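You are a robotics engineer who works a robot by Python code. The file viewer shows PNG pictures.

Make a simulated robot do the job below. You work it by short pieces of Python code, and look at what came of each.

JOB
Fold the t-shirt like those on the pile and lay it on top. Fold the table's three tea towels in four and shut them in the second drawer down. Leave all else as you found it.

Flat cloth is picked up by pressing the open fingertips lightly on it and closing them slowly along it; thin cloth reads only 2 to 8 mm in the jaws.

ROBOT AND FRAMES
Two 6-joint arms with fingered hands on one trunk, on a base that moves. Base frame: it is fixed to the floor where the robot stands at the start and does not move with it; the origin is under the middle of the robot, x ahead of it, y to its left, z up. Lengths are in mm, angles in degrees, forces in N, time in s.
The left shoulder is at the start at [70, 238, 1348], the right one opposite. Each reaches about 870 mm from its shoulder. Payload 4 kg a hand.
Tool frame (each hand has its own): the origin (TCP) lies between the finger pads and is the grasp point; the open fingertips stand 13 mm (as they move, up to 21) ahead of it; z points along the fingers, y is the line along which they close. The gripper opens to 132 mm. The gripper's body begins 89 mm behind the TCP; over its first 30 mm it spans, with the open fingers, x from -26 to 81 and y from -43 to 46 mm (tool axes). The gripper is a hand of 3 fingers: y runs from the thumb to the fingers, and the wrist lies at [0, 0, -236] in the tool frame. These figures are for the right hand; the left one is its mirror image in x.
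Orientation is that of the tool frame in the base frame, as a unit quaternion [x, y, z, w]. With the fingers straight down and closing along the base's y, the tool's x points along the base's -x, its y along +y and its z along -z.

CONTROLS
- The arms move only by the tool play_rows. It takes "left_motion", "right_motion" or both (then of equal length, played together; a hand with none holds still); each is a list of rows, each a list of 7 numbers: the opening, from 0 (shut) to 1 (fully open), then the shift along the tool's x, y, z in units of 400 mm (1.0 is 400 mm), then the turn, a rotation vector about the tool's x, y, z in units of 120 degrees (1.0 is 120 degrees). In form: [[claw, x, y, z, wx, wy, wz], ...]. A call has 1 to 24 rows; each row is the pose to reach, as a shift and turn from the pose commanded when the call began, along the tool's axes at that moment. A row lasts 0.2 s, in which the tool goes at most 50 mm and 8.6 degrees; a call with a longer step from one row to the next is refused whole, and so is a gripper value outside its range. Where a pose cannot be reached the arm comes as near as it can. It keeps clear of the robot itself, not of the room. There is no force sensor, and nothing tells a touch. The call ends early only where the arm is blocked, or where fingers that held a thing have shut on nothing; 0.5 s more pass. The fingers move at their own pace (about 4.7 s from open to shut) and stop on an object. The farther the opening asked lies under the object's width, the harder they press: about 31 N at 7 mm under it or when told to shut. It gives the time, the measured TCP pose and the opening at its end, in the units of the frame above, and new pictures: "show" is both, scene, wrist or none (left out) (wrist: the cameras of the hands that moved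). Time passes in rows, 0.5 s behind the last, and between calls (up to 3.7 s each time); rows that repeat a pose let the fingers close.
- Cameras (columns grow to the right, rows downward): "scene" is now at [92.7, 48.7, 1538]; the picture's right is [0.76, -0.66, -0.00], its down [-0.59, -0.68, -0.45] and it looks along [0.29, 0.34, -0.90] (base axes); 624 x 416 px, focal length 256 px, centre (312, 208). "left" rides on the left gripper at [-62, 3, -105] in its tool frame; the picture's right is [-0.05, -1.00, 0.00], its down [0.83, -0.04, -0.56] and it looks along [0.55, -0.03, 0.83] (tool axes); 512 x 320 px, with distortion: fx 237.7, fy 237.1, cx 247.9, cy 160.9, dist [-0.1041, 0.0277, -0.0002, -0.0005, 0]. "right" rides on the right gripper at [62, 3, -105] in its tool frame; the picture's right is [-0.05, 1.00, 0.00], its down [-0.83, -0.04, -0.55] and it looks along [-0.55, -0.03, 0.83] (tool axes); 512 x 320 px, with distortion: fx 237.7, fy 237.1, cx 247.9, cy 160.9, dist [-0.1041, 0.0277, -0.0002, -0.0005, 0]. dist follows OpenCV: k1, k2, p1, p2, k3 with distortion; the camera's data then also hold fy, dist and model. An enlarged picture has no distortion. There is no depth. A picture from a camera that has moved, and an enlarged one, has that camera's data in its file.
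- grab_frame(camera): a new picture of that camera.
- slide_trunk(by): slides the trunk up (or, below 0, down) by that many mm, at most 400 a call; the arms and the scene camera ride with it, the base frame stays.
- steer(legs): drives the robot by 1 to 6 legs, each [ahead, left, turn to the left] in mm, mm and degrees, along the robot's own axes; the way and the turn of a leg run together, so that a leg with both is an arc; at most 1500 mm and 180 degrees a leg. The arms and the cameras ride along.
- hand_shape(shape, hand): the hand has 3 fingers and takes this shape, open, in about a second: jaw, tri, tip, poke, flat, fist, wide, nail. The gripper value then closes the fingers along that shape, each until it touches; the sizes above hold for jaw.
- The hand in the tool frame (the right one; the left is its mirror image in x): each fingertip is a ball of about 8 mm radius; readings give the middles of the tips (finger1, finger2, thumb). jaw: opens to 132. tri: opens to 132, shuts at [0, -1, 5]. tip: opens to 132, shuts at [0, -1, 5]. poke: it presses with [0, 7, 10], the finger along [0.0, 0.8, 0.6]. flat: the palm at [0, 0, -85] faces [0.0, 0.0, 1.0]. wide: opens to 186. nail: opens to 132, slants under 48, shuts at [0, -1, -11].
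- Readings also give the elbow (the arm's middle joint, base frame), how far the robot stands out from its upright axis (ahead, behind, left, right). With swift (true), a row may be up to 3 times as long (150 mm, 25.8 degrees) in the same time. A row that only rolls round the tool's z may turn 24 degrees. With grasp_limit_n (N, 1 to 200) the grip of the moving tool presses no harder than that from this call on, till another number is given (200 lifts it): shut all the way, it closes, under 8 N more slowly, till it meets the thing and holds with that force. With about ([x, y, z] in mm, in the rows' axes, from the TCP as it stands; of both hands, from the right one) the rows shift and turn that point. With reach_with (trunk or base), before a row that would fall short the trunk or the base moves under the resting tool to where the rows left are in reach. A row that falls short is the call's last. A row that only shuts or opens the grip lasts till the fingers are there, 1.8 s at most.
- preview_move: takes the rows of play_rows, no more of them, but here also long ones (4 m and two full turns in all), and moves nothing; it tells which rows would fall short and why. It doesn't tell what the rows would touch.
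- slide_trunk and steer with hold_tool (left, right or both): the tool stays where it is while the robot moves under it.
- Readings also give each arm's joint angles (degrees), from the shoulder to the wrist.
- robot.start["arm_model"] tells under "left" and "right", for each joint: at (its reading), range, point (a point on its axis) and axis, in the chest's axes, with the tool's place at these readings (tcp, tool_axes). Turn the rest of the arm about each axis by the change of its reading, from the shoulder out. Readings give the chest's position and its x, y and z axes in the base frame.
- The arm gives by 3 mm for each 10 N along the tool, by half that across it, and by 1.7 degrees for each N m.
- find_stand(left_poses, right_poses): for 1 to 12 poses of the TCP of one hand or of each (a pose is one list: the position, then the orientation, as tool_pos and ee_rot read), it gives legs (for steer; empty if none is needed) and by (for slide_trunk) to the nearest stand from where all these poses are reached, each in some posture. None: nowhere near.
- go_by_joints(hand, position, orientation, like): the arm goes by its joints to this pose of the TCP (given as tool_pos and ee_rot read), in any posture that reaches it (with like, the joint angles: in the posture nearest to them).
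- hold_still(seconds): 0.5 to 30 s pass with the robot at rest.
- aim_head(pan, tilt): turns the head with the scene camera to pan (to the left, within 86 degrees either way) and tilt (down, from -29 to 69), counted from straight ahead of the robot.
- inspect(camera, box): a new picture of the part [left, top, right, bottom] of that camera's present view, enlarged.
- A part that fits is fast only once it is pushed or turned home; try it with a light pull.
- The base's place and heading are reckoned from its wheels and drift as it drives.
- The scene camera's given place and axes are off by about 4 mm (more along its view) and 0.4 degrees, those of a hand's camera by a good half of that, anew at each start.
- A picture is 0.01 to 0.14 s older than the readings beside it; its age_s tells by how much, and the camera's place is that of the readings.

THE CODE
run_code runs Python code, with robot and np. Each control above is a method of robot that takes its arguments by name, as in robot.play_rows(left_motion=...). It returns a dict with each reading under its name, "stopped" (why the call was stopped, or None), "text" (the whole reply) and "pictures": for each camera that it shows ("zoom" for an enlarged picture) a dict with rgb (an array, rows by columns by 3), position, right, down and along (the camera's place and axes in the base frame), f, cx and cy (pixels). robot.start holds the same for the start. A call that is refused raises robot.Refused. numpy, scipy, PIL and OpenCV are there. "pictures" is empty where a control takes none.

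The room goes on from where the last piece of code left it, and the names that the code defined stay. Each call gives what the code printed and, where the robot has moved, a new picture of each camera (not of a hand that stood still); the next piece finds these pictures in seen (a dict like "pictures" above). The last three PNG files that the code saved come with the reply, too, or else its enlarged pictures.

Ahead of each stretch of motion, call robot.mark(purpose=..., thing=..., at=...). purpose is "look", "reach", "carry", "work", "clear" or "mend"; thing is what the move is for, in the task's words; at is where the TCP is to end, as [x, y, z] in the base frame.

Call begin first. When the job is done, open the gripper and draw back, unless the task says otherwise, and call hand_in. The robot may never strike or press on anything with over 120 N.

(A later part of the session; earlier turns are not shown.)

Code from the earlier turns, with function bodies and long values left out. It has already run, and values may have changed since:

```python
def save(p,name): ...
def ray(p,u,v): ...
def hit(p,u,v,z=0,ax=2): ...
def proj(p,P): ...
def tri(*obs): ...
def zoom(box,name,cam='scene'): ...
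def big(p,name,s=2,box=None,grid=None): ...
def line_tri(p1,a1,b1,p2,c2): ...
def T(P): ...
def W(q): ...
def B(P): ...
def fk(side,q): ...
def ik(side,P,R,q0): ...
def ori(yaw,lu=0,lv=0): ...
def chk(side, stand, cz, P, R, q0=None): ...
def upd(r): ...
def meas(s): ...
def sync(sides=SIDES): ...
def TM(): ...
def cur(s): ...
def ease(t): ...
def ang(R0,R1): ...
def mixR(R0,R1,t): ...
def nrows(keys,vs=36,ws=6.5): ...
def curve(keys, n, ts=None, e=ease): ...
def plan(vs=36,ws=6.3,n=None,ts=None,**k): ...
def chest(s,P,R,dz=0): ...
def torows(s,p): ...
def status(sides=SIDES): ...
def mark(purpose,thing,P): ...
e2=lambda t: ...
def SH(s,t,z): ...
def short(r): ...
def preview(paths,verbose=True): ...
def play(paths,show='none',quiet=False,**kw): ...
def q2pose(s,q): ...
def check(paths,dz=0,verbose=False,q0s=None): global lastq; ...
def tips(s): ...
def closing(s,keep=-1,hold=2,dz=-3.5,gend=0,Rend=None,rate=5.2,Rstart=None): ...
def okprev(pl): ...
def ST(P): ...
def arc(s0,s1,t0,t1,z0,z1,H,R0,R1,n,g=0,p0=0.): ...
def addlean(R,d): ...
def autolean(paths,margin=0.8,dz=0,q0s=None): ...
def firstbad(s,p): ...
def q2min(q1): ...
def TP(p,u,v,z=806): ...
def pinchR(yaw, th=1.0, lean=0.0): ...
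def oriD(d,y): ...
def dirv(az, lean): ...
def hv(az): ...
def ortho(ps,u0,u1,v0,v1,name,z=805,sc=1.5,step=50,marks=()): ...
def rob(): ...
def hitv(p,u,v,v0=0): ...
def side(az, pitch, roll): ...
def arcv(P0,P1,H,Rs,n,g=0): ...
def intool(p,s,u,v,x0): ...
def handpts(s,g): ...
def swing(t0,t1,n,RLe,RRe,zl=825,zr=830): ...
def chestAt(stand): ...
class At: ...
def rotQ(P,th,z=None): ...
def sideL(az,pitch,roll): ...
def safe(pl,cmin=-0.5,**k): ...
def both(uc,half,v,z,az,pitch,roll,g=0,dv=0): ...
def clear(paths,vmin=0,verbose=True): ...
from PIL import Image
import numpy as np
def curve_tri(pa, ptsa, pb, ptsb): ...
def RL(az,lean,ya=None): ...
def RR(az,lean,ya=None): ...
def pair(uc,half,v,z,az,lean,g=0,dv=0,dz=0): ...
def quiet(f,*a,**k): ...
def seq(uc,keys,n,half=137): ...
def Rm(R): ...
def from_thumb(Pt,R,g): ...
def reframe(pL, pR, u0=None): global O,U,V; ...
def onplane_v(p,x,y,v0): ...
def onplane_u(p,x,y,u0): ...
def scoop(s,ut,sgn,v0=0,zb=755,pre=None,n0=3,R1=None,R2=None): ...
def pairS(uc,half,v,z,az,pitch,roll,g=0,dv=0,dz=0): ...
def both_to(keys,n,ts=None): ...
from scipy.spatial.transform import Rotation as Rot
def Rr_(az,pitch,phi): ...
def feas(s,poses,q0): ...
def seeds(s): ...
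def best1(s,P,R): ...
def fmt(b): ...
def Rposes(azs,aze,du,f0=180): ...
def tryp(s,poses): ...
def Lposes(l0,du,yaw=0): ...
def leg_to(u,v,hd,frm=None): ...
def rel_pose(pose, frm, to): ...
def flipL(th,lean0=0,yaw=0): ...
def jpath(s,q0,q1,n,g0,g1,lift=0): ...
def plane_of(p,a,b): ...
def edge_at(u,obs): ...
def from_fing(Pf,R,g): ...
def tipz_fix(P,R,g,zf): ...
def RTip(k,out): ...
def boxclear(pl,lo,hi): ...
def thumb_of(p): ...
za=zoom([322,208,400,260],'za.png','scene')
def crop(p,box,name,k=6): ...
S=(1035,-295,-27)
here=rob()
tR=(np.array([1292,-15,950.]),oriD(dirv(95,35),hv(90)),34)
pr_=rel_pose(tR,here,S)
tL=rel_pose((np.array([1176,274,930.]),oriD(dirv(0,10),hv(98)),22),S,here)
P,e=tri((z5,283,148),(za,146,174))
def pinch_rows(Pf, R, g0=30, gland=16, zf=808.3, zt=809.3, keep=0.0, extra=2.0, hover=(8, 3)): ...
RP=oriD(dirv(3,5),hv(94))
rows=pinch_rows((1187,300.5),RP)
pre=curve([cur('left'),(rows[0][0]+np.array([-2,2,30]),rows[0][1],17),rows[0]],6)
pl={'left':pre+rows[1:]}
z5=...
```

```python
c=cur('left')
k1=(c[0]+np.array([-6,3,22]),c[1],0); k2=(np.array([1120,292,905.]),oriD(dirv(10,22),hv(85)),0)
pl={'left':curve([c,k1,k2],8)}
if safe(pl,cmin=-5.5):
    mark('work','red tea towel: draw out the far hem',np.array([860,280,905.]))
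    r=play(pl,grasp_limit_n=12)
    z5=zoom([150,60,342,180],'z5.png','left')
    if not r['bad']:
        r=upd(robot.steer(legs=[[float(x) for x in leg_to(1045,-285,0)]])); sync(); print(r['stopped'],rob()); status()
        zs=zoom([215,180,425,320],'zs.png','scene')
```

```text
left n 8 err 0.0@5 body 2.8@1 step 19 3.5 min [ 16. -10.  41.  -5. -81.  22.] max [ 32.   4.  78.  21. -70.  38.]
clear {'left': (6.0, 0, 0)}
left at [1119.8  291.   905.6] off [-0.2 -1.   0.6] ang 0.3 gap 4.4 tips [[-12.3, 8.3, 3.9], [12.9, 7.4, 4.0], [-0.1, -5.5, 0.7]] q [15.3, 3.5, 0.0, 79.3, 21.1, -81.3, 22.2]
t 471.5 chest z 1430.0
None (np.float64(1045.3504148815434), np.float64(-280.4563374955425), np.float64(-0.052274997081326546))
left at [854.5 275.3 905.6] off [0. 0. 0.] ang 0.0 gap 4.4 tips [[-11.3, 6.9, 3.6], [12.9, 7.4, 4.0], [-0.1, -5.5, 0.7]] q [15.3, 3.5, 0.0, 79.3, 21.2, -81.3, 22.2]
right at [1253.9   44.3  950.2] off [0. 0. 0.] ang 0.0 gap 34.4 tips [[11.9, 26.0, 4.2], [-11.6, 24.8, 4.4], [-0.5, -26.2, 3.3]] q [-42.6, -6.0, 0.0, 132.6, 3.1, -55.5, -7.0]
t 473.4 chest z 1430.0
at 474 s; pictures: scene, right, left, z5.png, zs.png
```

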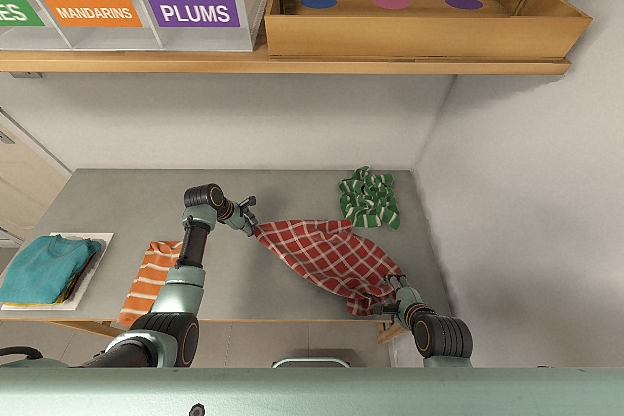

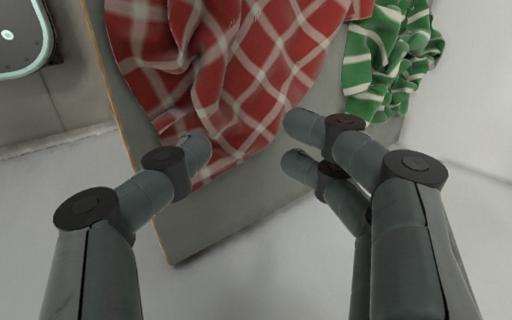

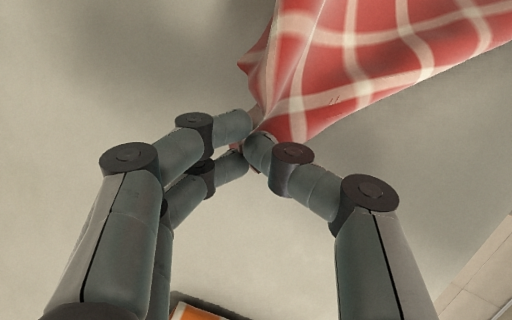

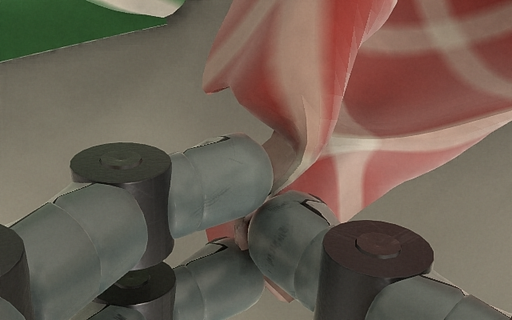

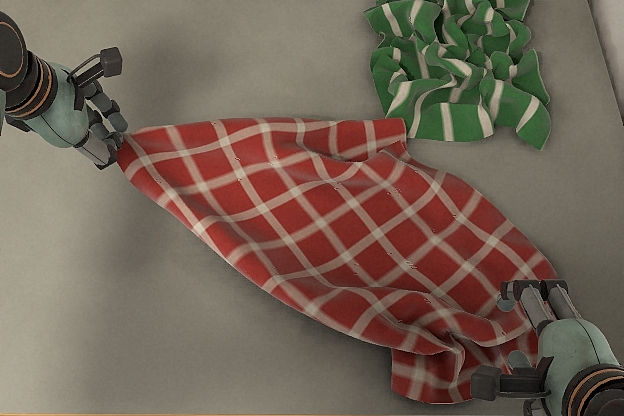

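```python
za=zoom([320,205,374,241],'za.png','scene')
zb=zoom([310,0,410,62],'zb.png','right')
ortho(za,1080,1260,230,380,'o.png',z=806,sc=5,step=10)
```

```text
at 474 s; pictures: za.png, zb.png, o.png
```

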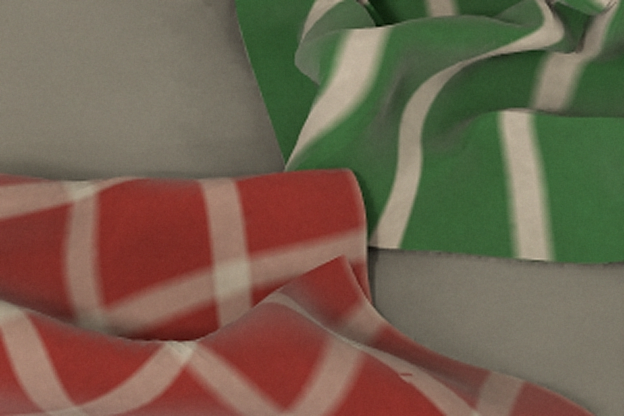

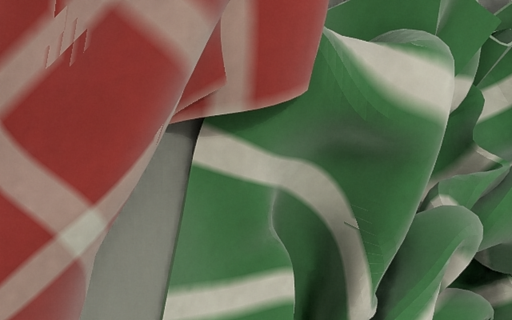

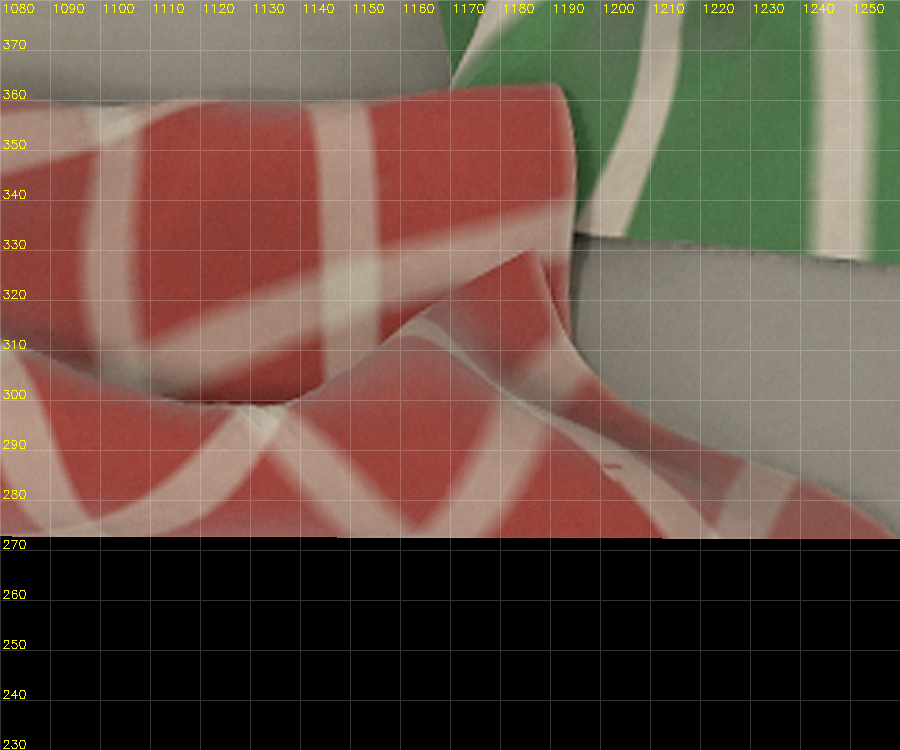

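```python
cl=cur('left'); cr=cur('right')
kL=(np.array([925,150,1270.]),sideL(140,28,-15),0)
mL=(np.array([870,210,1080.]),mixR(cl[1],kL[1],0.55),0)
kR=(np.array([1215,95,975.]),side(138,32,-10),40)
pl={'left':curve([cl,mL,kL],14),'right':curve([cr,kR],14)}
if safe(pl):
    r=play(pl,grasp_limit_n=12)
    r=upd(robot.hold_still(seconds=0.5))
    zs=zoom([215,130,440,320],'zs.png','scene')
    zb=robot.grab_frame(camera='right')['pictures']['right']; Image.fromarray(zb['rgb']).resize((1024,640),Image.LANCZOS).save('zb.png')
```

```text
left n 14 err 13.0@13 body 14.1@0 step 35 4.0 min [ -3.   5.  84.  24. -86.  23.] max [ 13.  39. 144.  66. -70.  68.]
right n 14 err 0.0@0 body 5.2@0 step 6 5.1 min [-42.  -4. 118.   6. -58.  -5.] max [-33.  24. 132.  69. -43.  21.]
clear {'left': (103.0, 0, 0), 'right': (33.3, 13, 'shelf/wall', 13)}
at 474 s; pictures: none, as the robot has not moved
```

```python
kL=(np.array([925,185,1262.]),sideL(143,26,-15),0)
mL=(np.array([870,225,1080.]),mixR(cl[1],kL[1],0.55),0)
kR=(np.array([1210,110,975.]),side(136,32,-10),40)
pl={'left':curve([cl,mL,kL],14),'right':curve([cr,kR],14)}
if safe(pl):
    r=play(pl,grasp_limit_n=12)
    zs=zoom([215,130,440,320],'zs.png','scene')
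    zb=robot.grab_frame(camera='right')['pictures']['right']; Image.fromarray(zb['rgb']).resize((1024,640),Image.LANCZOS).save('zb.png')
```

```text
left n 14 err 0.0@12 body 14.1@0 step 33 4.1 min [  1.   5.  83.  24. -85.  23.] max [ 14.  32. 139.  65. -72.  60.]
right n 14 err 0.0@0 body 5.0@0 step 7 5.1 min [-42.  -4. 117.   5. -58.  -5.] max [-30.  20. 132.  65. -44.  22.]
clear {'left': (100.6, 13, 'shelf/wall', 7), 'right': (43.0, 13, 'shelf/wall', 13)}
left at [ 924.6  184.3 1260.9] off [-0.4 -0.7 -1.1] ang 0.1 gap 4.4 tips [[-11.3, 6.9, 3.6], [12.9, 7.4, 4.0], [-0.1, -5.5, 0.7]] q [4.6, 31.6, 0.0, 139.3, 64.6, -72.2, 60.7]
right at [1210.6  110.1  975.1] off [0.6 0.1 0.1] ang 0.3 gap 39.2 tips [[11.9, 28.2, 5.3], [-12.2, 26.9, 5.0], [-0.3, -29.3, 4.2]] q [-30.6, 20.4, 0.0, 117.2, 64.5, -43.9, 20.4]
t 477.6 chest z 1430.0
at 479 s; pictures: scene, right, left, zs.png, zb.png
```

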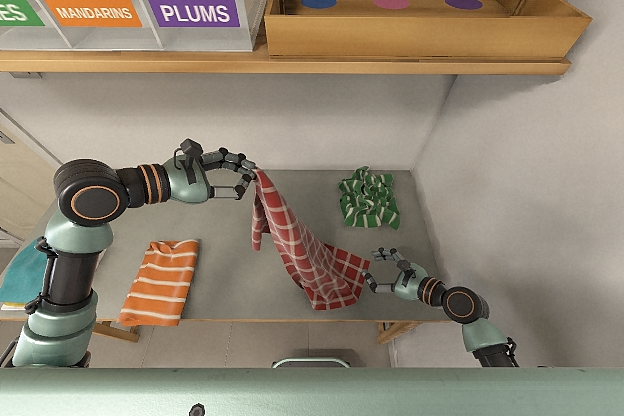

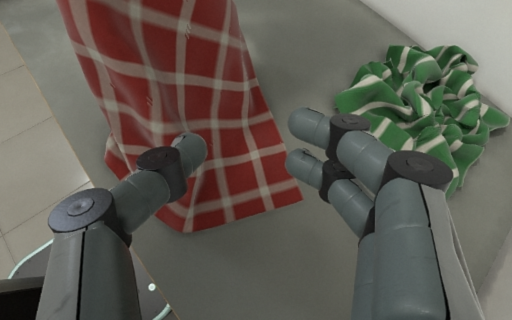

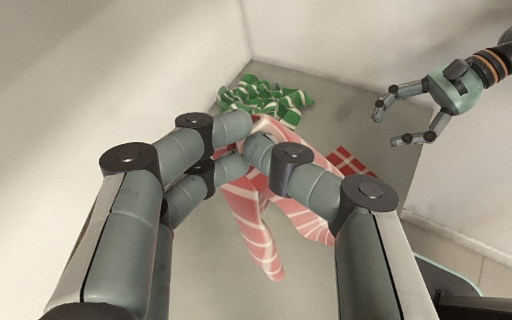

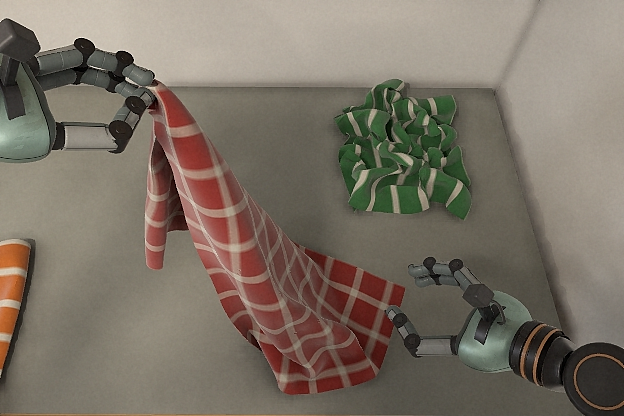

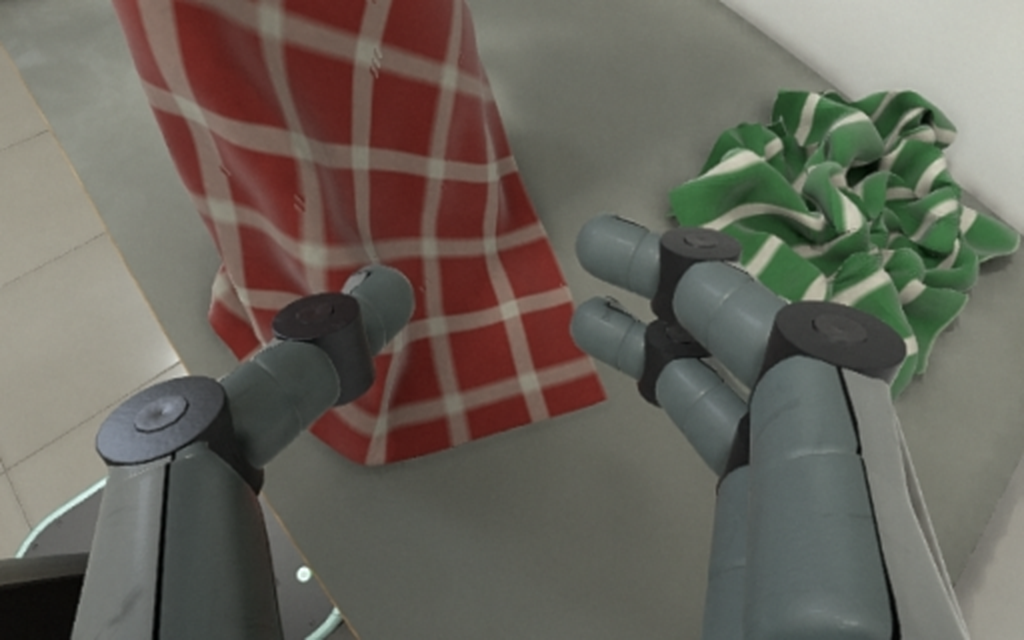

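```python
za=zoom([225,185,315,265],'za.png','scene')
zb=zoom([190,150,370,300],'zb.png','left')
print(T(za['position']),T(zb['position']))
```

```text
[1044.6 -156.8 1630.5] [ 878.7  133.  1362. ]
at 479 s; pictures: za.png, zb.png
```

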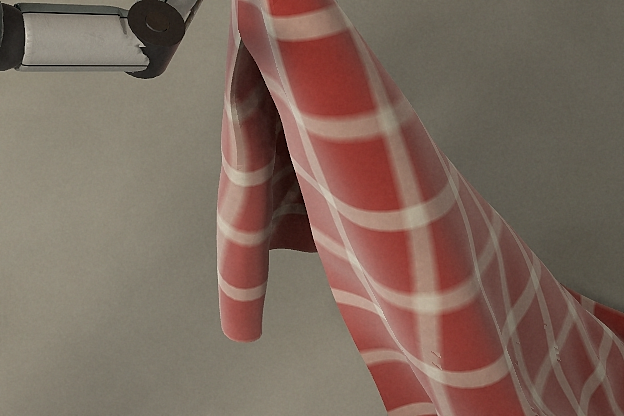

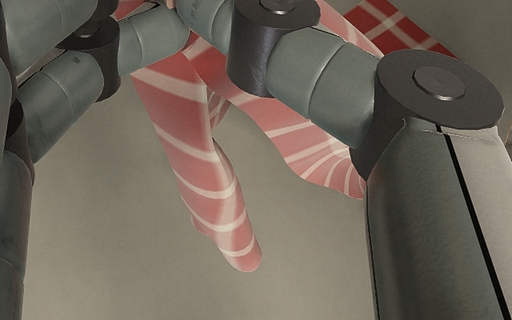

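```python
zc=zoom([335,240,389,290],'zc.png','scene')
zd=zoom([170,110,330,250],'zd.png','right')
ortho(zc,1080,1250,30,240,'o.png',z=805,sc=4,step=10)
print(TP(seen['right'],303,200,805),TP(seen['right'],183,231,805),TP(seen['right'],275,125,805))
```

```text
[1252.6  188.4  805. ] [1190.5   54.4  805. ] [1151.3  234.7  805. ]
at 479 s; pictures: zc.png, zd.png, o.png
```

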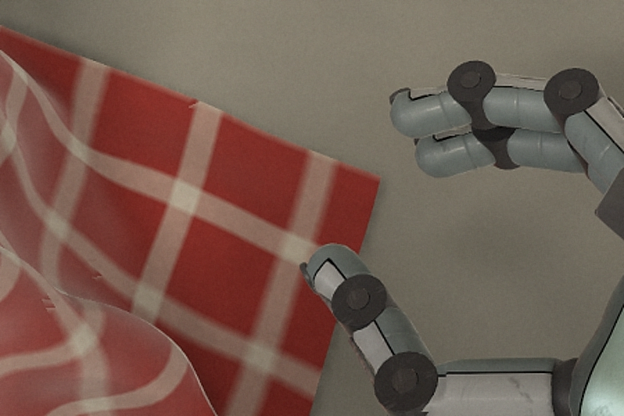

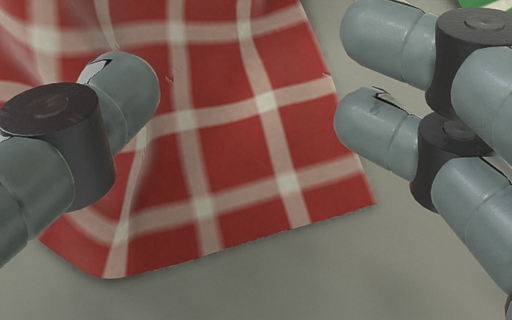

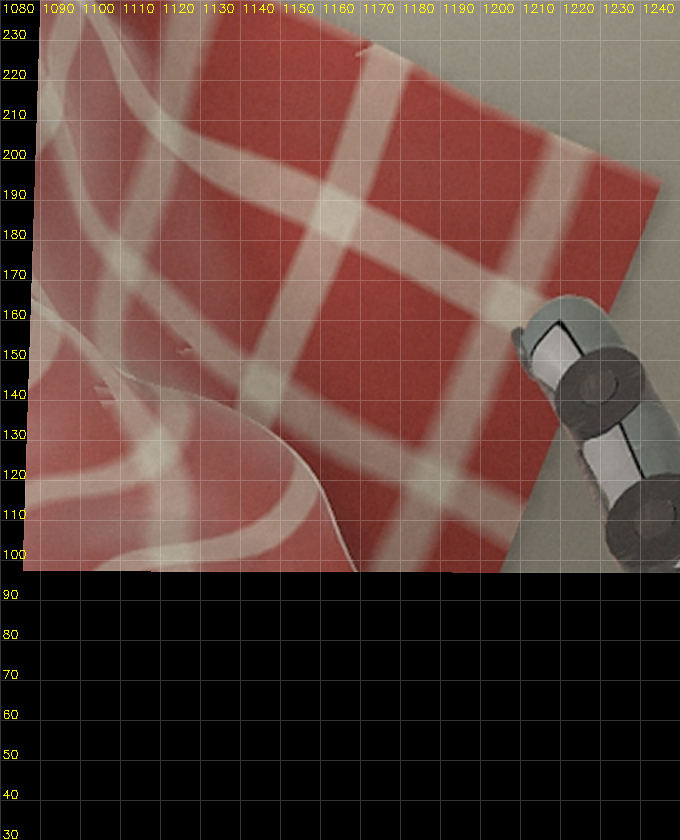

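```python
RP=oriD(dirv(150,2),hv(66))
rows=pinch_rows((1233,198),RP,g0=32,gland=32,hover=(9,3),keep=0.3)
pre=curve([cur('right'),(rows[0][0]+np.array([2,-4,45]),mixR(cur('right')[1],rows[0][1],0.85),33),rows[0]],11)
pl={'right':pre+rows[1:]}
print(len(pl['right']))
if safe(pl,cmin=-5.5):
    mark('reach','red tea towel, diagonal corner',rows[-1][0])
    r=play(pl,grasp_limit_n=12)
    z4=zoom([160,70,352,190],'z4.png','right')
```

```text
22
right n 22 err 0.0@18 body 1.8@20 step 23 6.5 min [-28.  -8.  74.  -6. -88.  25.] max [  9.  20. 118.  59. -48.  33.]
clear {'right': (-4.1, 21, 1)}
right at [1221.6  170.8  812.7] off [0.8 0.7 1.4] ang 0.3 gap 5.2 tips [[12.7, 5.0, 2.3], [-11.3, 6.0, 1.8], [-0.5, -2.5, 0.4]] q [7.1, -7.4, 0.0, 75.7, -5.6, -82.0, 25.5]
t 484.2 chest z 1430.0
at 484 s; pictures: scene, right, z4.png
```

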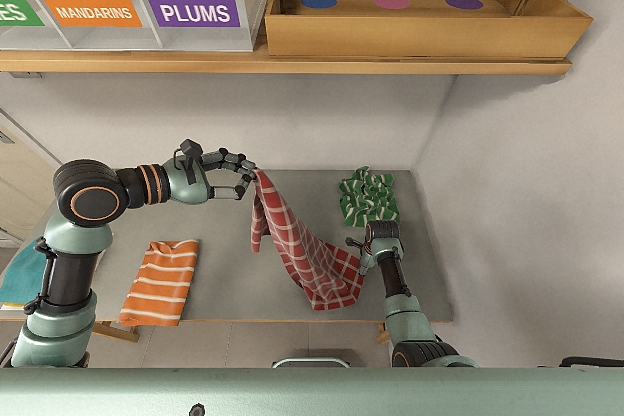

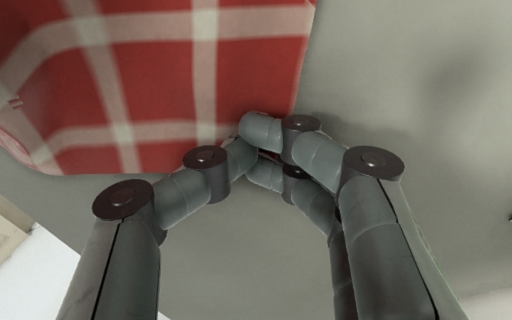

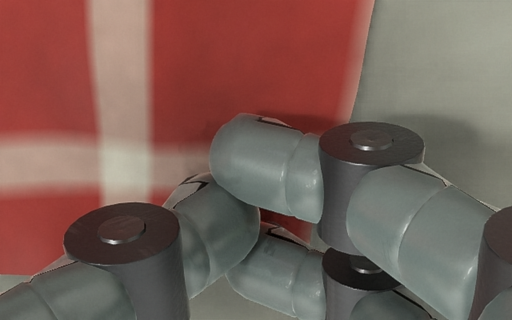

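```python
z4=zoom([215,105,311,175],'z4.png','right')
z5=zoom([0,0,340,212],'z5.png','right')
ortho(z5,1130,1290,90,250,'o.png',z=805,sc=5,step=10)
print(tips('right'))
```

```text
[[1212.   180.6  810.8]
 [1234.3  171.7  810.5]
 [1221.   168.3  812.3]]
at 484 s; pictures: z4.png, z5.png, o.png
```

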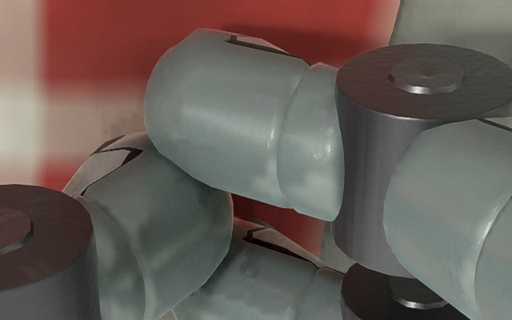

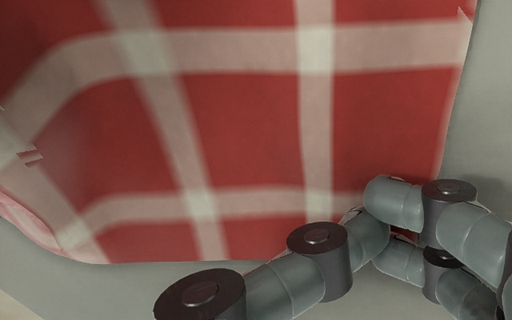

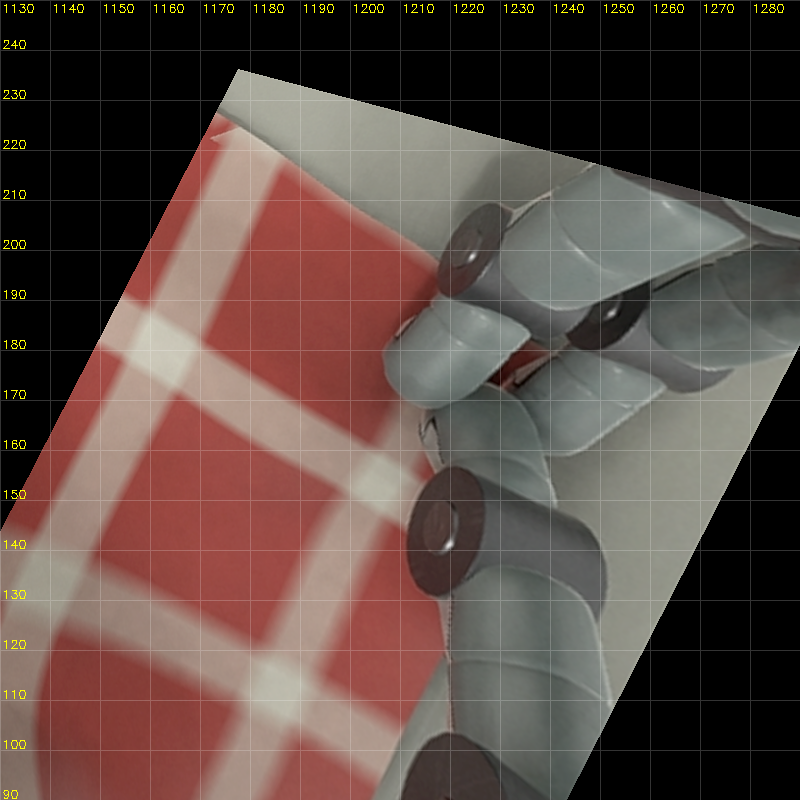

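```python
c=cur('right')
def pinch2(Pf,R,g0,zf=807.6,zt=807.3,keep=0.5,extra=1.5,rate=4.2):
    def pose(uv,g,zf_,zt_):
        Rr=R
        for _ in range(3):
            d=(Rr@np.array([0,g/2+8,5.])-Rr@np.array([0,-(g/2+9),4.]))[2]-(zf_-zt_)
            ax=np.cross(Rr[:,1],[0,0,1.]); ax/=np.linalg.norm(ax)
            Rr=Rot.from_rotvec(-ax*d/(g+17)).as_matrix()@Rr
        return from_fing((uv[0],uv[1],zf_),Rr,g)
    yh=R[:2,1]/np.linalg.norm(R[:2,1]); Pf=np.array(Pf,float)
    rows=[pose(Pf,g0,zf+10,zt+10),pose(Pf,g0,zf+3,zt+3),pose(Pf,g0,zf,zt)]
    n=int(np.ceil(g0/rate)); Rk=rows[-1][1]
    for i in range(1,n+1):
        g=g0*(1-i/n); k=i/n; uv=Pf-yh*(g0-g)*(1-keep)
        rows.append(from_fing((uv[0],uv[1],zf-extra*k),Rk,g))
    rows+=[rows[-1]]*2
    return rows
rows=pinch2((1224,184),oriD(dirv(150,3),hv(64)),48)
up=[(c[0]+np.array([0,0,9.]),c[1],5),(rows[0][0]*0.6+c[0]*0.4+np.array([0,0,6.]),rows[0][1],25),(rows[0][0],rows[0][1],48),(rows[0][0],rows[0][1],48)]
pl={'right':up+rows[1:]}
if safe(pl,cmin=-5.5):
    mark('mend','red tea towel, diagonal corner',rows[-1][0])
    r=play(pl,grasp_limit_n=12)
    z4=zoom([160,70,352,190],'z4.png','right'); print(tips('right'))
```

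```text
right n 20 err 0.0@2 body -0.2@3 step 12 2.5 min [  3.  -9.  77.  -7. -83.  25.] max [  7.  -8.  82.  -6. -80.  27.]
clear {'right': (-4.5, 19, 1)}
right at [1211.2  157.1  813.5] off [1.1 2.1 2.6] ang 0.6 gap 8.4 tips [[12.5, 7.5, 3.2], [-12.8, 7.8, 2.9], [-0.6, -6.0, 1.2]] q [3.0, -9.2, 0.0, 80.3, -7.4, -80.5, 27.3]
t 489.9 chest z 1430.0
[[1203.3  169.5  811.2]
 [1226.1  158.6  810.2]
 [1209.1  151.5  812.1]]
at 490 s; pictures: scene, right, z4.png
```

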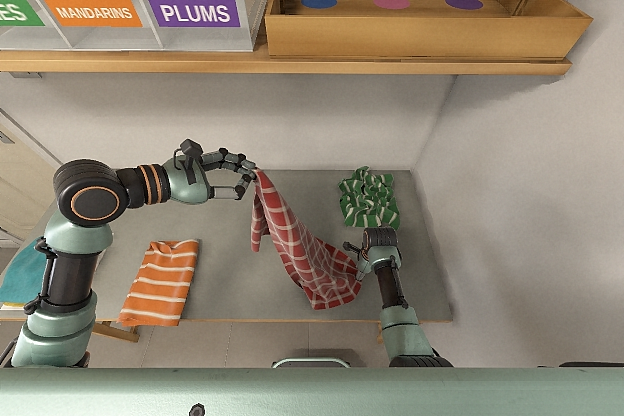

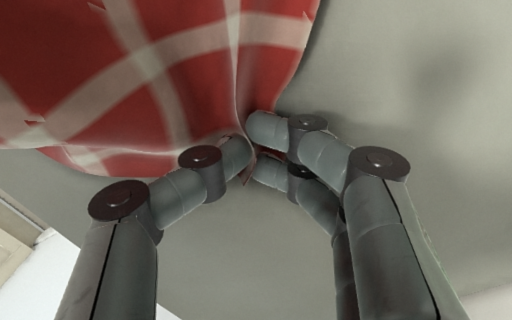

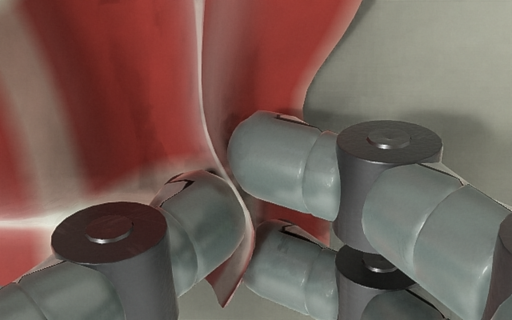

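```python
cr=cur('right')
kR=(np.array([1285,140,1000.]),oriD(dirv(110,22),hv(70)),0)
pl={'right':curve([cr,(cr[0]+np.array([8,0,35]),cr[1],0),kR],8)}
hL=(np.array([805,335,1145.]),oriD(dirv(15,55),hv(80)),0); hR=(np.array([1315,105,1125.]),oriD(dirv(125,42),hv(72)),0)
with At((872,-280,0,1430)):
    a=rel_pose(cur('left'),(1045,-280,0),(872,-280,0)) if False else None
a=rel_pose(cur('left'),rob(),(872,-280,0)); b=rel_pose(kR,rob(),(872,-280,0))
with At((872,-280,0,1430)):
    p2={'left':curve([a,hL],10),'right':curve([b,hR],10)}; ok=check(p2); clear(p2)
print(np.linalg.norm(hL[0]-hR[0]))
if ok and safe(pl,cmin=-5):
    mark('work','red tea towel: shake out the rolled corner',hR[0])
    r=play(pl,grasp_limit_n=12)
    if not r['bad']:
        r=upd(robot.steer(legs=[[float(x) for x in leg_to(872,-280,0)]])); sync(); print(r['stopped'],rob())
        p2={'left':curve([cur('left'),hL],10),'right':curve([cur('right'),hR],10)}
        if safe(p2):
            r=play(p2,grasp_limit_n=12)
            zs=zoom([240,130,495,300],'zs.png','scene')
```

```text
left n 10 err 0.0@9 body 15.8@9 step 24 2.9 min [  7.   3.  82.  55. -93.  13.] max [ 32.  27. 136.  64. -76.  56.]
right n 10 err 94.5@9 body 27.5@0 step 30 2.7 min [-35.  18.  92.  23. -90.  -1.] max [-12.  90. 130. 131. -36.  76.]
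clear {'left': (53.7, 6, 'shelf/wall', 13), 'right': (-8.6, 9, 'shelf/wall', 13)}
559.8214000911362
at 490 s; pictures: none, as the robot has not moved
```

```python
with At((872,-280,0,1430)):
    for P in [(1300,150,1120),(1280,190,1120),(1300,120,1090)]:
        for az,lean,ya in [(90,20,80),(80,35,75),(70,45,70),(90,35,80),(100,15,75),(60,30,65)]:
            h=(np.array(P,float),oriD(dirv(az,lean),hv(ya)),0)
            p2={'right':curve([b,h],10)}; ok,s=quiet(check,p2); cc=quiet(clear,p2)[0]
            if ok: print(P,az,lean,s.strip()[11:],cc['right'][0])
```

```text
(1280, 190, 1120) 90 20 err 0.0@7 body 23.8@0 step 26 1.8 min [-10.  15. 119.  19. -95.  32.] max [  0.  62. 126.  56. -86.  39.] 108.9
(1280, 190, 1120) 70 45 err 0.0@6 body 22.6@0 step 26 3.9 min [-20.  13. 127.  17. -92.  31.] max [-11.  65. 134.  20. -70.  66.] 151.2
(1280, 190, 1120) 100 15 err 0.0@9 body 24.0@0 step 26 1.3 min [-10.  15. 115.  20. -96.  32.] max [  7.  56. 126.  58. -94.  41.] 87.5
(1280, 190, 1120) 60 30 err 0.0@9 body 22.5@0 step 26 2.8 min [-10.  13. 126.  17. -98.  32.] max [ -0.  46. 129.  27. -94.  46.] 135.5
at 490 s; pictures: none, as the robot has not moved
```

```python
hL=(np.array([752,385,1145.]),oriD(dirv(30,55),hv(80)),0); hR=(np.array([1280,192,1120.]),oriD(dirv(85,22),hv(72)),0)
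with At((872,-280,0,1430)):
    p2={'left':curve([a,hL],10),'right':curve([b,hR],10)}; ok=check(p2); clear(p2)
print(np.linalg.norm(hL[0]-hR[0]))
if ok and safe(pl,cmin=-5):
    mark('work','red tea towel: shake out the rolled corner',hR[0])
    r=play(pl,grasp_limit_n=12)
    if not r['bad']:
        r=upd(robot.steer(legs=[[float(x) for x in leg_to(872,-280,0)]])); sync(); print(r['stopped'],rob())
        p2={'left':curve([cur('left'),hL],10),'right':curve([cur('right'),hR],10)}
        if safe(p2):
            r=play(p2,grasp_limit_n=12)
            zs=zoom([240,130,495,300],'zs.png','scene')
```

```text
left n 10 err 0.0@3 body 20.7@7 step 29 2.2 min [  7.   7.  81.  53. -84.  10.] max [ 33.  27. 135.  64. -76.  56.]
right n 10 err 0.0@7 body 23.7@0 step 26 1.3 min [-10.  14. 121.  19. -94.  32.] max [ -1.  62. 127.  53. -85.  46.]
clear {'left': (53.2, 6, 'shelf/wall', 13), 'right': (115.0, 9, 'shelf/wall', 13)}
562.7237332830383
right n 8 err 0.0@0 body 0.2@0 step 32 3.7 min [-11.  -9.  83.  -7. -94.  23.] max [  3.  11. 126.  17. -84.  30.]
clear {'right': (12.4, 0, 1)}
right at [1285.5  139.6  999.8] off [ 0.5 -0.4 -0.2] ang 0.5 gap 3.6 tips [[12.7, 7.0, 4.0], [-12.1, 6.4, 4.6], [0.0, -6.0, 1.9]] q [-11.0, 11.1, 0.0, 126.1, 16.4, -92.9, 30.4]
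t 492.0 chest z 1430.0
None (np.float64(874.2759900141205), np.float64(-279.3069218699176), np.float64(-0.2522749970813436))
left n 10 err 0.0@3 body 20.8@7 step 29 2.2 min [  6.   8.  82.  53. -84.  11.] max [ 32.  28. 136.  64. -74.  56.]
right n 10 err 0.0@0 body 23.6@0 step 26 1.3 min [-10.  14. 121.  19. -94.  32.] max [ -1.  62. 127.  53. -85.  46.]
clear {'left': (53.5, 6, 'shelf/wall', 13), 'right': (115.0, 9, 'shelf/wall', 13)}
left at [ 754.2  385.3 1144.6] off [ 2.2  0.3 -0.4] ang 0.3 gap 4.0 tips [[-11.3, 6.9, 3.6], [12.9, 7.4, 4.0], [-0.1, -5.5, 0.7]] q [32.3, 7.4, 0.0, 82.4, 52.8, -83.0, 11.1]
right at [1281.1  192.6 1119.7] off [ 1.1  0.6 -0.3] ang 0.3 gap 3.2 tips [[11.5, 5.7, 4.4], [-12.1, 6.4, 4.6], [0.0, -6.0, 1.9]] q [-1.7, 63.6, 0.0, 121.5, 54.3, -83.1, 47.1]
t 497.7 chest z 1430.0
at 498 s; pictures: scene, right, left, zs.png
```

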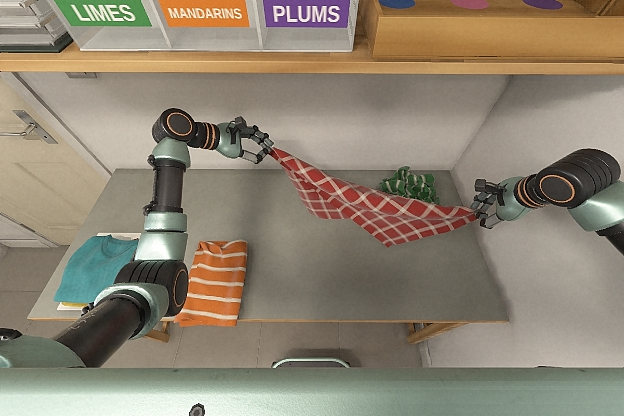

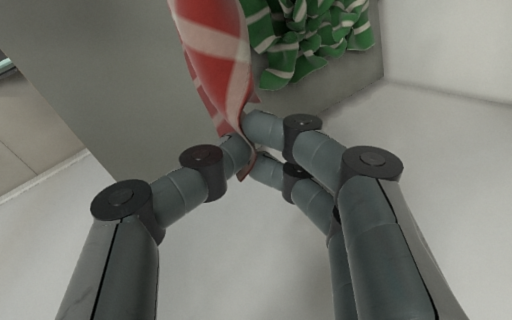

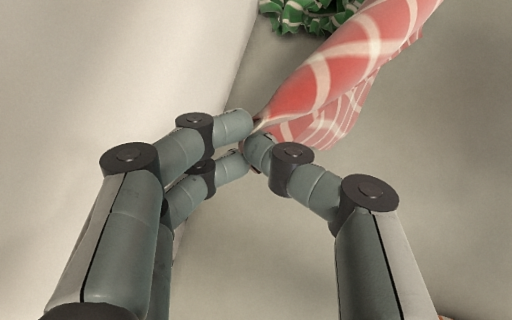

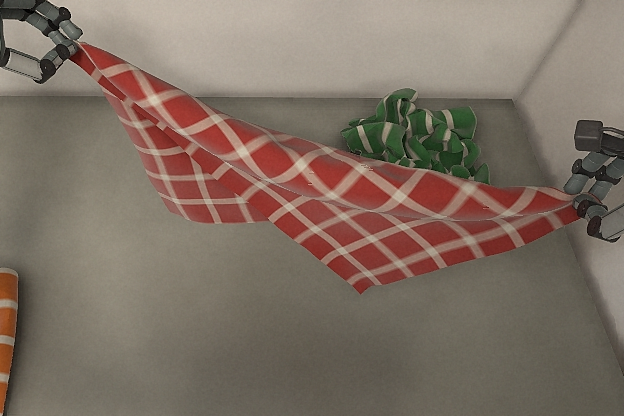

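```python
eL=(np.array([800,160,875.]),oriD(dirv(35,48),hv(80)),0); eR=(np.array([1320,-35,865.]),oriD(dirv(115,35),hv(72)),0)
mL=(np.array([765,315,1040.]),mixR(hL[1],eL[1],0.4),0); mR=(np.array([1290,122,1025.]),mixR(hR[1],eR[1],0.4),0)
pl={'left':curve([cur('left'),mL,eL],13),'right':curve([cur('right'),mR,eR],13)}
print([int(np.linalg.norm(x[0]-y[0])) for x,y in zip(pl['left'],pl['right'])])
if safe(pl):
    r=play(pl,grasp_limit_n=12)
    zs=zoom([260,190,470,330],'zs.png','scene'); ortho(zs,750,1400,-80,420,'o.png',z=806,sc=1.6)
```

```text
[562, 562, 561, 561, 561, 560, 559, 558, 558, 557, 556, 555, 555]
left n 13 err 0.0@1 body 5.9@12 step 34 1.0 min [-13.  -3.  83.  42. -82. -16.] max [ 30.   8.  95.  53. -58.  10.]
right n 13 err 21.5@5 body 70.8@12 step 33 2.1 min [-66.  62.  99. -62. -76.  50.] max [ -7.  90. 123.  58.   7. 154.]
clear {'left': (57.8, 12, 0), 'right': (19.8, 12, 'shelf/wall', 13)}
at 498 s; pictures: none, as the robot has not moved
```

```python
eL=(np.array([790,185,875.]),oriD(dirv(35,48),hv(80)),0); eR=(np.array([1312,-8,865.]),oriD(dirv(90,8),hv(72)),0)
mL=(np.array([760,325,1040.]),mixR(hL[1],eL[1],0.4),0); mR=(np.array([1284,135,1025.]),oriD(dirv(85,13),hv(72)),0)
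pl={'left':curve([cur('left'),mL,eL],13),'right':curve([cur('right'),mR,eR],13)}
if safe(pl):
    r=play(pl,grasp_limit_n=12)
    zs=zoom([260,190,470,330],'zs.png','scene'); ortho(zs,750,1400,-80,420,'o.png',z=806,sc=1.6)
```

```text
left n 13 err 0.0@2 body 7.8@12 step 32 1.0 min [ -8.  -1.  83.  44. -82. -15.] max [ 30.   8.  91.  53. -58.  10.]
right n 13 err 0.0@6 body 62.2@12 step 31 2.2 min [-39.  53. 108.  41. -84.  36.] max [ -3.  62. 121.  53. -55.  46.]
clear {'left': (57.8, 12, 0), 'right': (50.7, 12, 1)}
left at [790.8 185.3 875.1] off [0.8 0.3 0.1] ang 0.1 gap 4.0 tips [[-11.3, 6.9, 3.6], [12.9, 7.4, 4.0], [-0.1, -5.5, 0.7]] q [-8.2, -1.7, 0.0, 89.9, 43.7, -58.5, -15.0]
right at [1313.1   -8.3  864.5] off [ 1.1 -0.3 -0.5] ang 0.2 gap 3.2 tips [[11.5, 5.7, 4.4], [-12.1, 6.4, 4.6], [0.0, -6.0, 1.9]] q [-38.8, 53.2, 0.0, 107.7, 42.0, -55.3, 35.2]
t 503.2 chest z 1430.0
at 503 s; pictures: scene, right, left, zs.png, o.png
```

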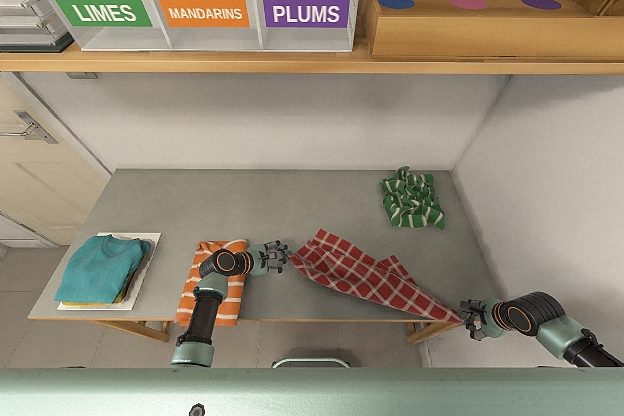

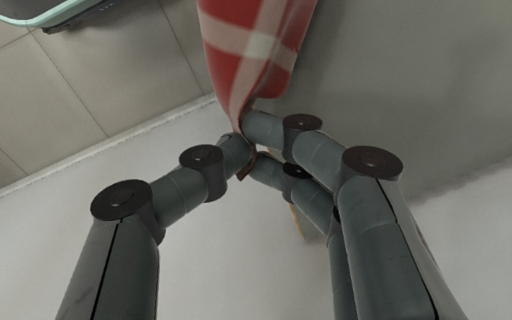

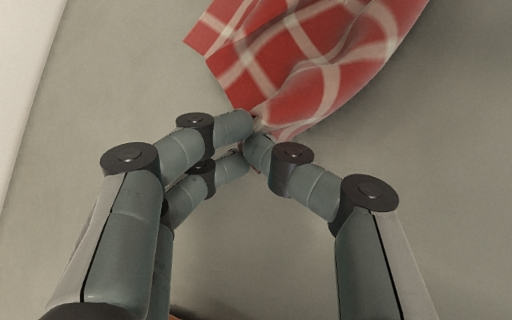

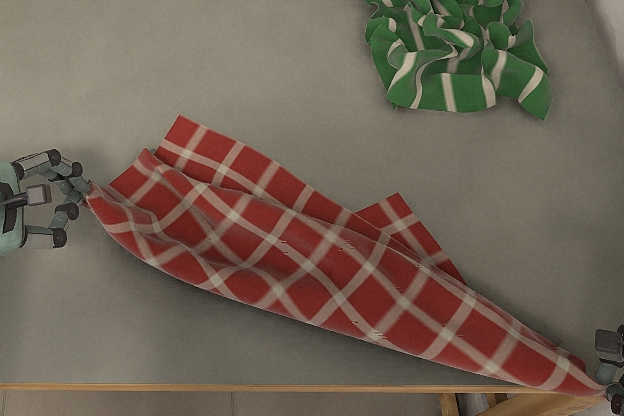

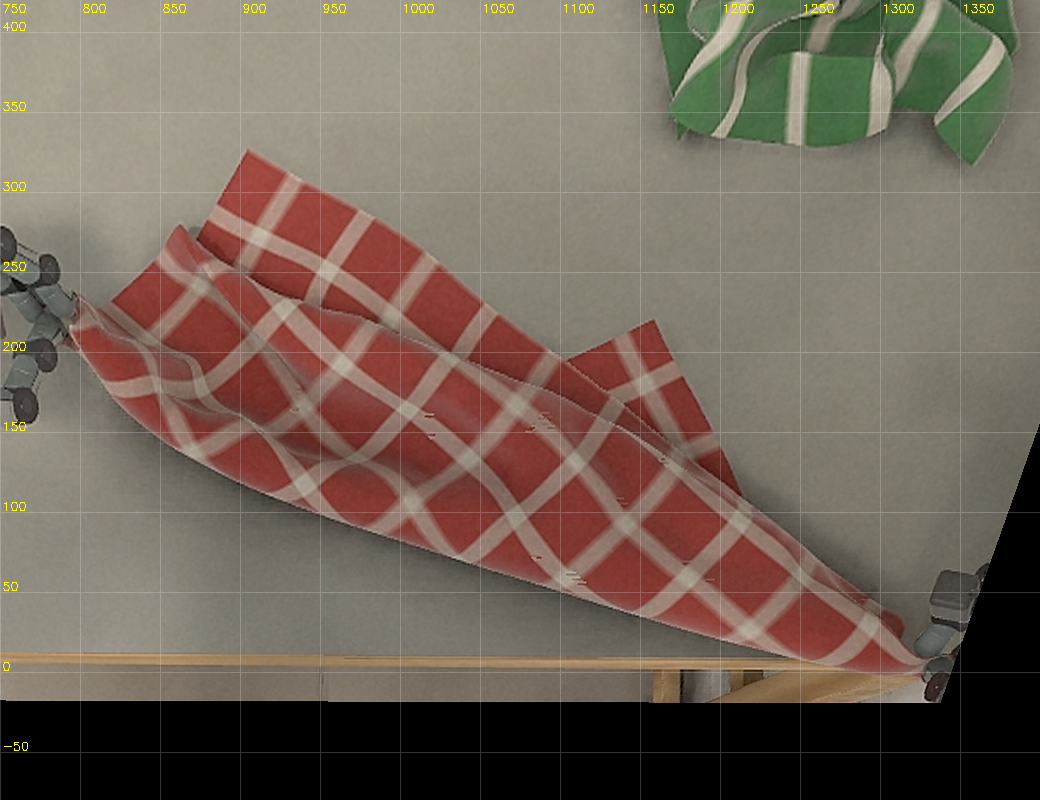

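```python
S=(795,-262,0)
RP=oriD(dirv(200,4),hv(146))
with At((*S,1430)):
    print(fmt(best1('right',(925,295,813),RP)),fmt(best1('right',(925,295,900),RP)),fmt(best1('left',cur('left')[0],cur('left')[1])))
cr=cur('right')
tR=rel_pose((np.array([928,290,900.]),RP,42),S,rob())
k0=[(cr[0]+np.array([-6,10,-12.]),cr[1],5),(cr[0]+np.array([-10,18,-20.]),cr[1],11),(cr[0]+np.array([-10,20,-16.]),cr[1],17),(cr[0]+np.array([-8,22,2.]),cr[1],22)]
pl={'right':k0+curve([k0[-1],(np.array([1240,90,925.]),mixR(cr[1],RP,0.3),34),tR],14)}
ok=safe(pl)
```

```text
6( -49)    2( -51)   -5( -17)
right n 18 err 0.0@4 body 1.6@17 step 36 6.5 min [ -34.  -10.   62.   -5. -100.  -51.] max [ 28.  48. 112.  41. -59.  32.]
clear {'right': (29.3, 1, 2)}
at 503 s; pictures: scene
```

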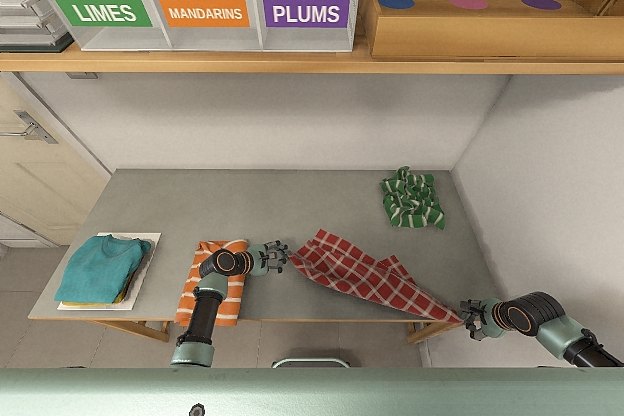

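```python
kL=(np.array([775,188,880.]),oriD(dirv(18,56),hv(82)),0)
with At((*S,1430)): print(fmt(best1('left',kL[0],kL[1])))
pl['left']=curve([cur('left'),kL],len(pl['right']))
if safe(pl):
    mark('reach','red tea towel, second hem corner',np.array([925,295,813.]))
    r=play(pl,grasp_limit_n=12)
    r=upd(robot.steer(legs=[[float(x) for x in leg_to(*S)]],hold_tool='left')); sync(); print(r['stopped'],rob()); status()
    z4=zoom([60,0,452,245],'z4.png','right'); ortho(z4,830,1010,220,370,'o.png',z=805,sc=5,step=10)
```

```text
5( -16)
right n 18 err 0.0@4 body 1.6@17 step 36 6.5 min [ -34.  -10.   62.   -5. -100.  -51.] max [ 28.  48. 112.  41. -59.  32.]
left n 18 err 0.0@11 body 8.1@0 step 1 1.2 min [ -8.  -1.  76.  45. -69. -17.] max [  1.   7.  89.  65. -59. -15.]
clear {'right': (29.3, 1, 2), 'left': (57.8, 0, 0)}
right at [1010.5  272.1  899.9] off [ 0.7  0.1 -0.1] ang 0.2 gap 40.8 tips [[12.4, 29.0, 4.6], [-12.0, 28.2, 4.7], [0.7, -30.4, 3.3]] q [27.2, -10.0, 0.0, 63.1, -4.8, -91.6, -51.4]
left at [775.3 187.9 880.4] off [ 0.3 -0.1  0.4] ang 0.2 gap 4.0 tips [[-11.3, 6.9, 3.6], [12.9, 7.4, 4.0], [-0.1, -5.5, 0.7]] q [0.3, 6.3, 0.0, 77.1, 64.5, -69.0, -16.9]
t 508.1 chest z 1430.0
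None (np.float64(795.740941903079), np.float64(-265.82893173056794), np.float64(-0.052274997081326546))
left at [777.2 187.5 880. ] off [0. 0. 0.] ang 0.0 gap 4.0 tips [[-11.3, 6.9, 3.6], [12.9, 7.4, 4.0], [-0.1, -5.5, 0.7]] q [-2.8, -5.1, 0.0, 80.5, 52.8, -67.2, -15.4]
right at [930.8 290.  900.1] off [0. 0. 0.] ang 0.0 gap 40.8 tips [[12.4, 29.0, 4.6], [-12.0, 28.2, 4.7], [0.7, -30.4, 3.3]] q [27.2, -9.9, 0.0, 63.1, -4.8, -91.6, -51.4]
t 510.8 chest z 1430.0
at 512 s; pictures: scene, right, left, z4.png, o.png
```

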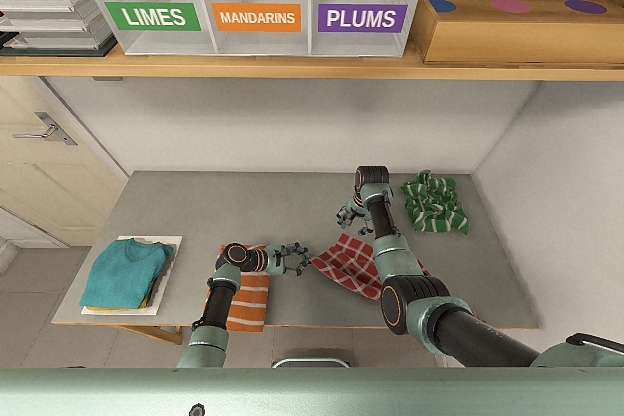

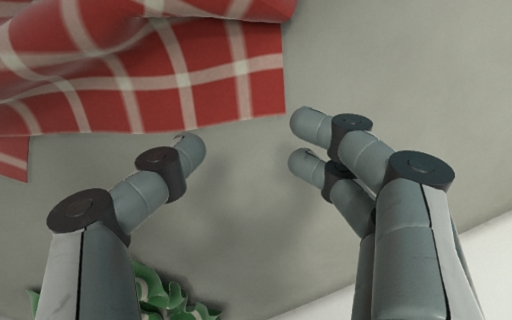

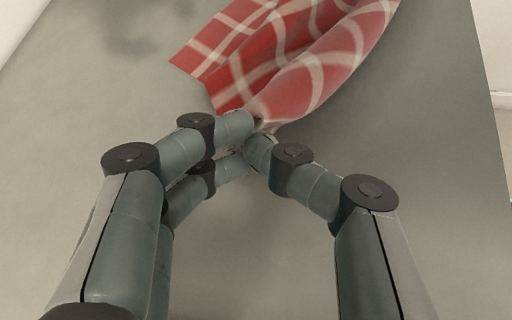

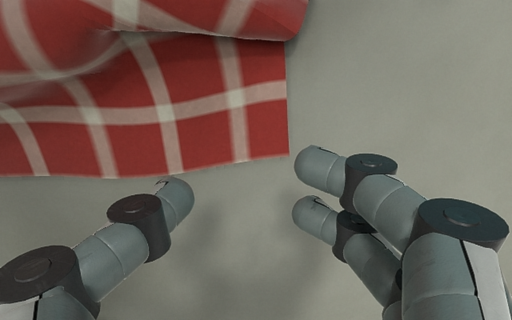

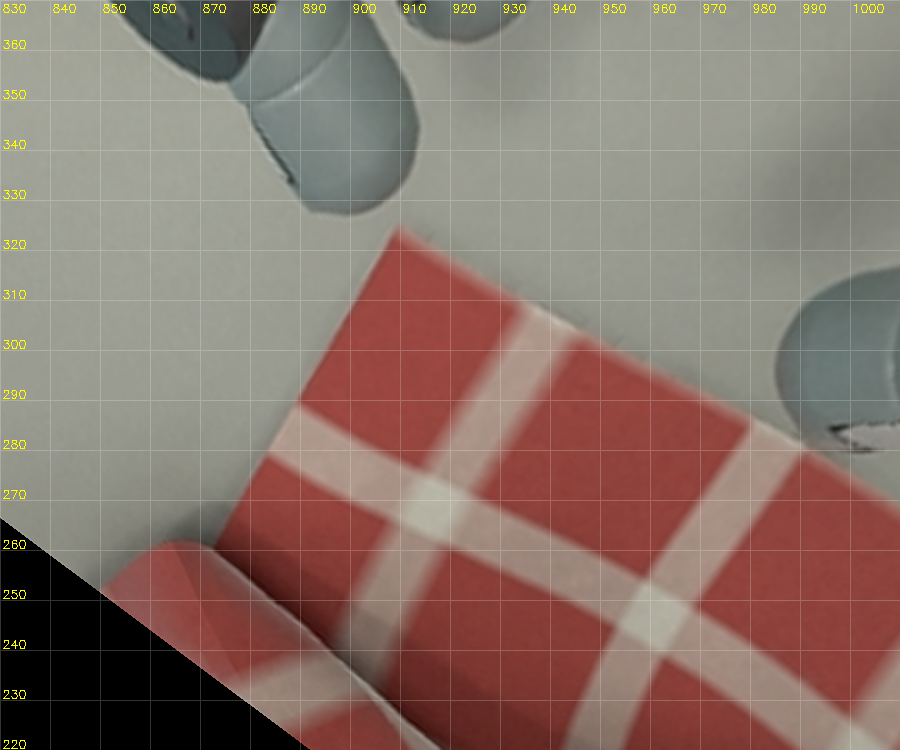

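```python
rows=pinch2((903.5,306.5),oriD(dirv(240,2),hv(150)),43)
pre=curve([cur('right'),rows[0]],4)
pl={'right':pre+rows[1:]}
if safe(pl,cmin=-5.5):
    r=play(pl,grasp_limit_n=12)
    z4=zoom([160,70,352,190],'z4.png','right'); print(tips('right'))
```

```text
right n 19 err 0.0@3 body 2.1@0 step 23 1.3 min [ 28. -10.  33.  -6. -88. -53.] max [ 35.  -9.  59.  -5. -70. -52.]
clear {'right': (-4.3, 18, 1)}
right at [927.8 293.7 814.3] off [-1.4  1.9  3.4] ang 0.4 gap 7.6 tips [[12.7, 5.1, 3.3], [-12.8, 11.3, 3.7], [0.2, -6.6, 0.4]] q [34.6, -9.0, 0.0, 35.0, -5.5, -70.4, -52.9]
t 520.1 chest z 1430.1
[[916.9 285.2 811.5]
 [924.2 310.4 810.5]
 [933.4 290.2 813.7]]
at 520 s; pictures: scene, right, z4.png
```

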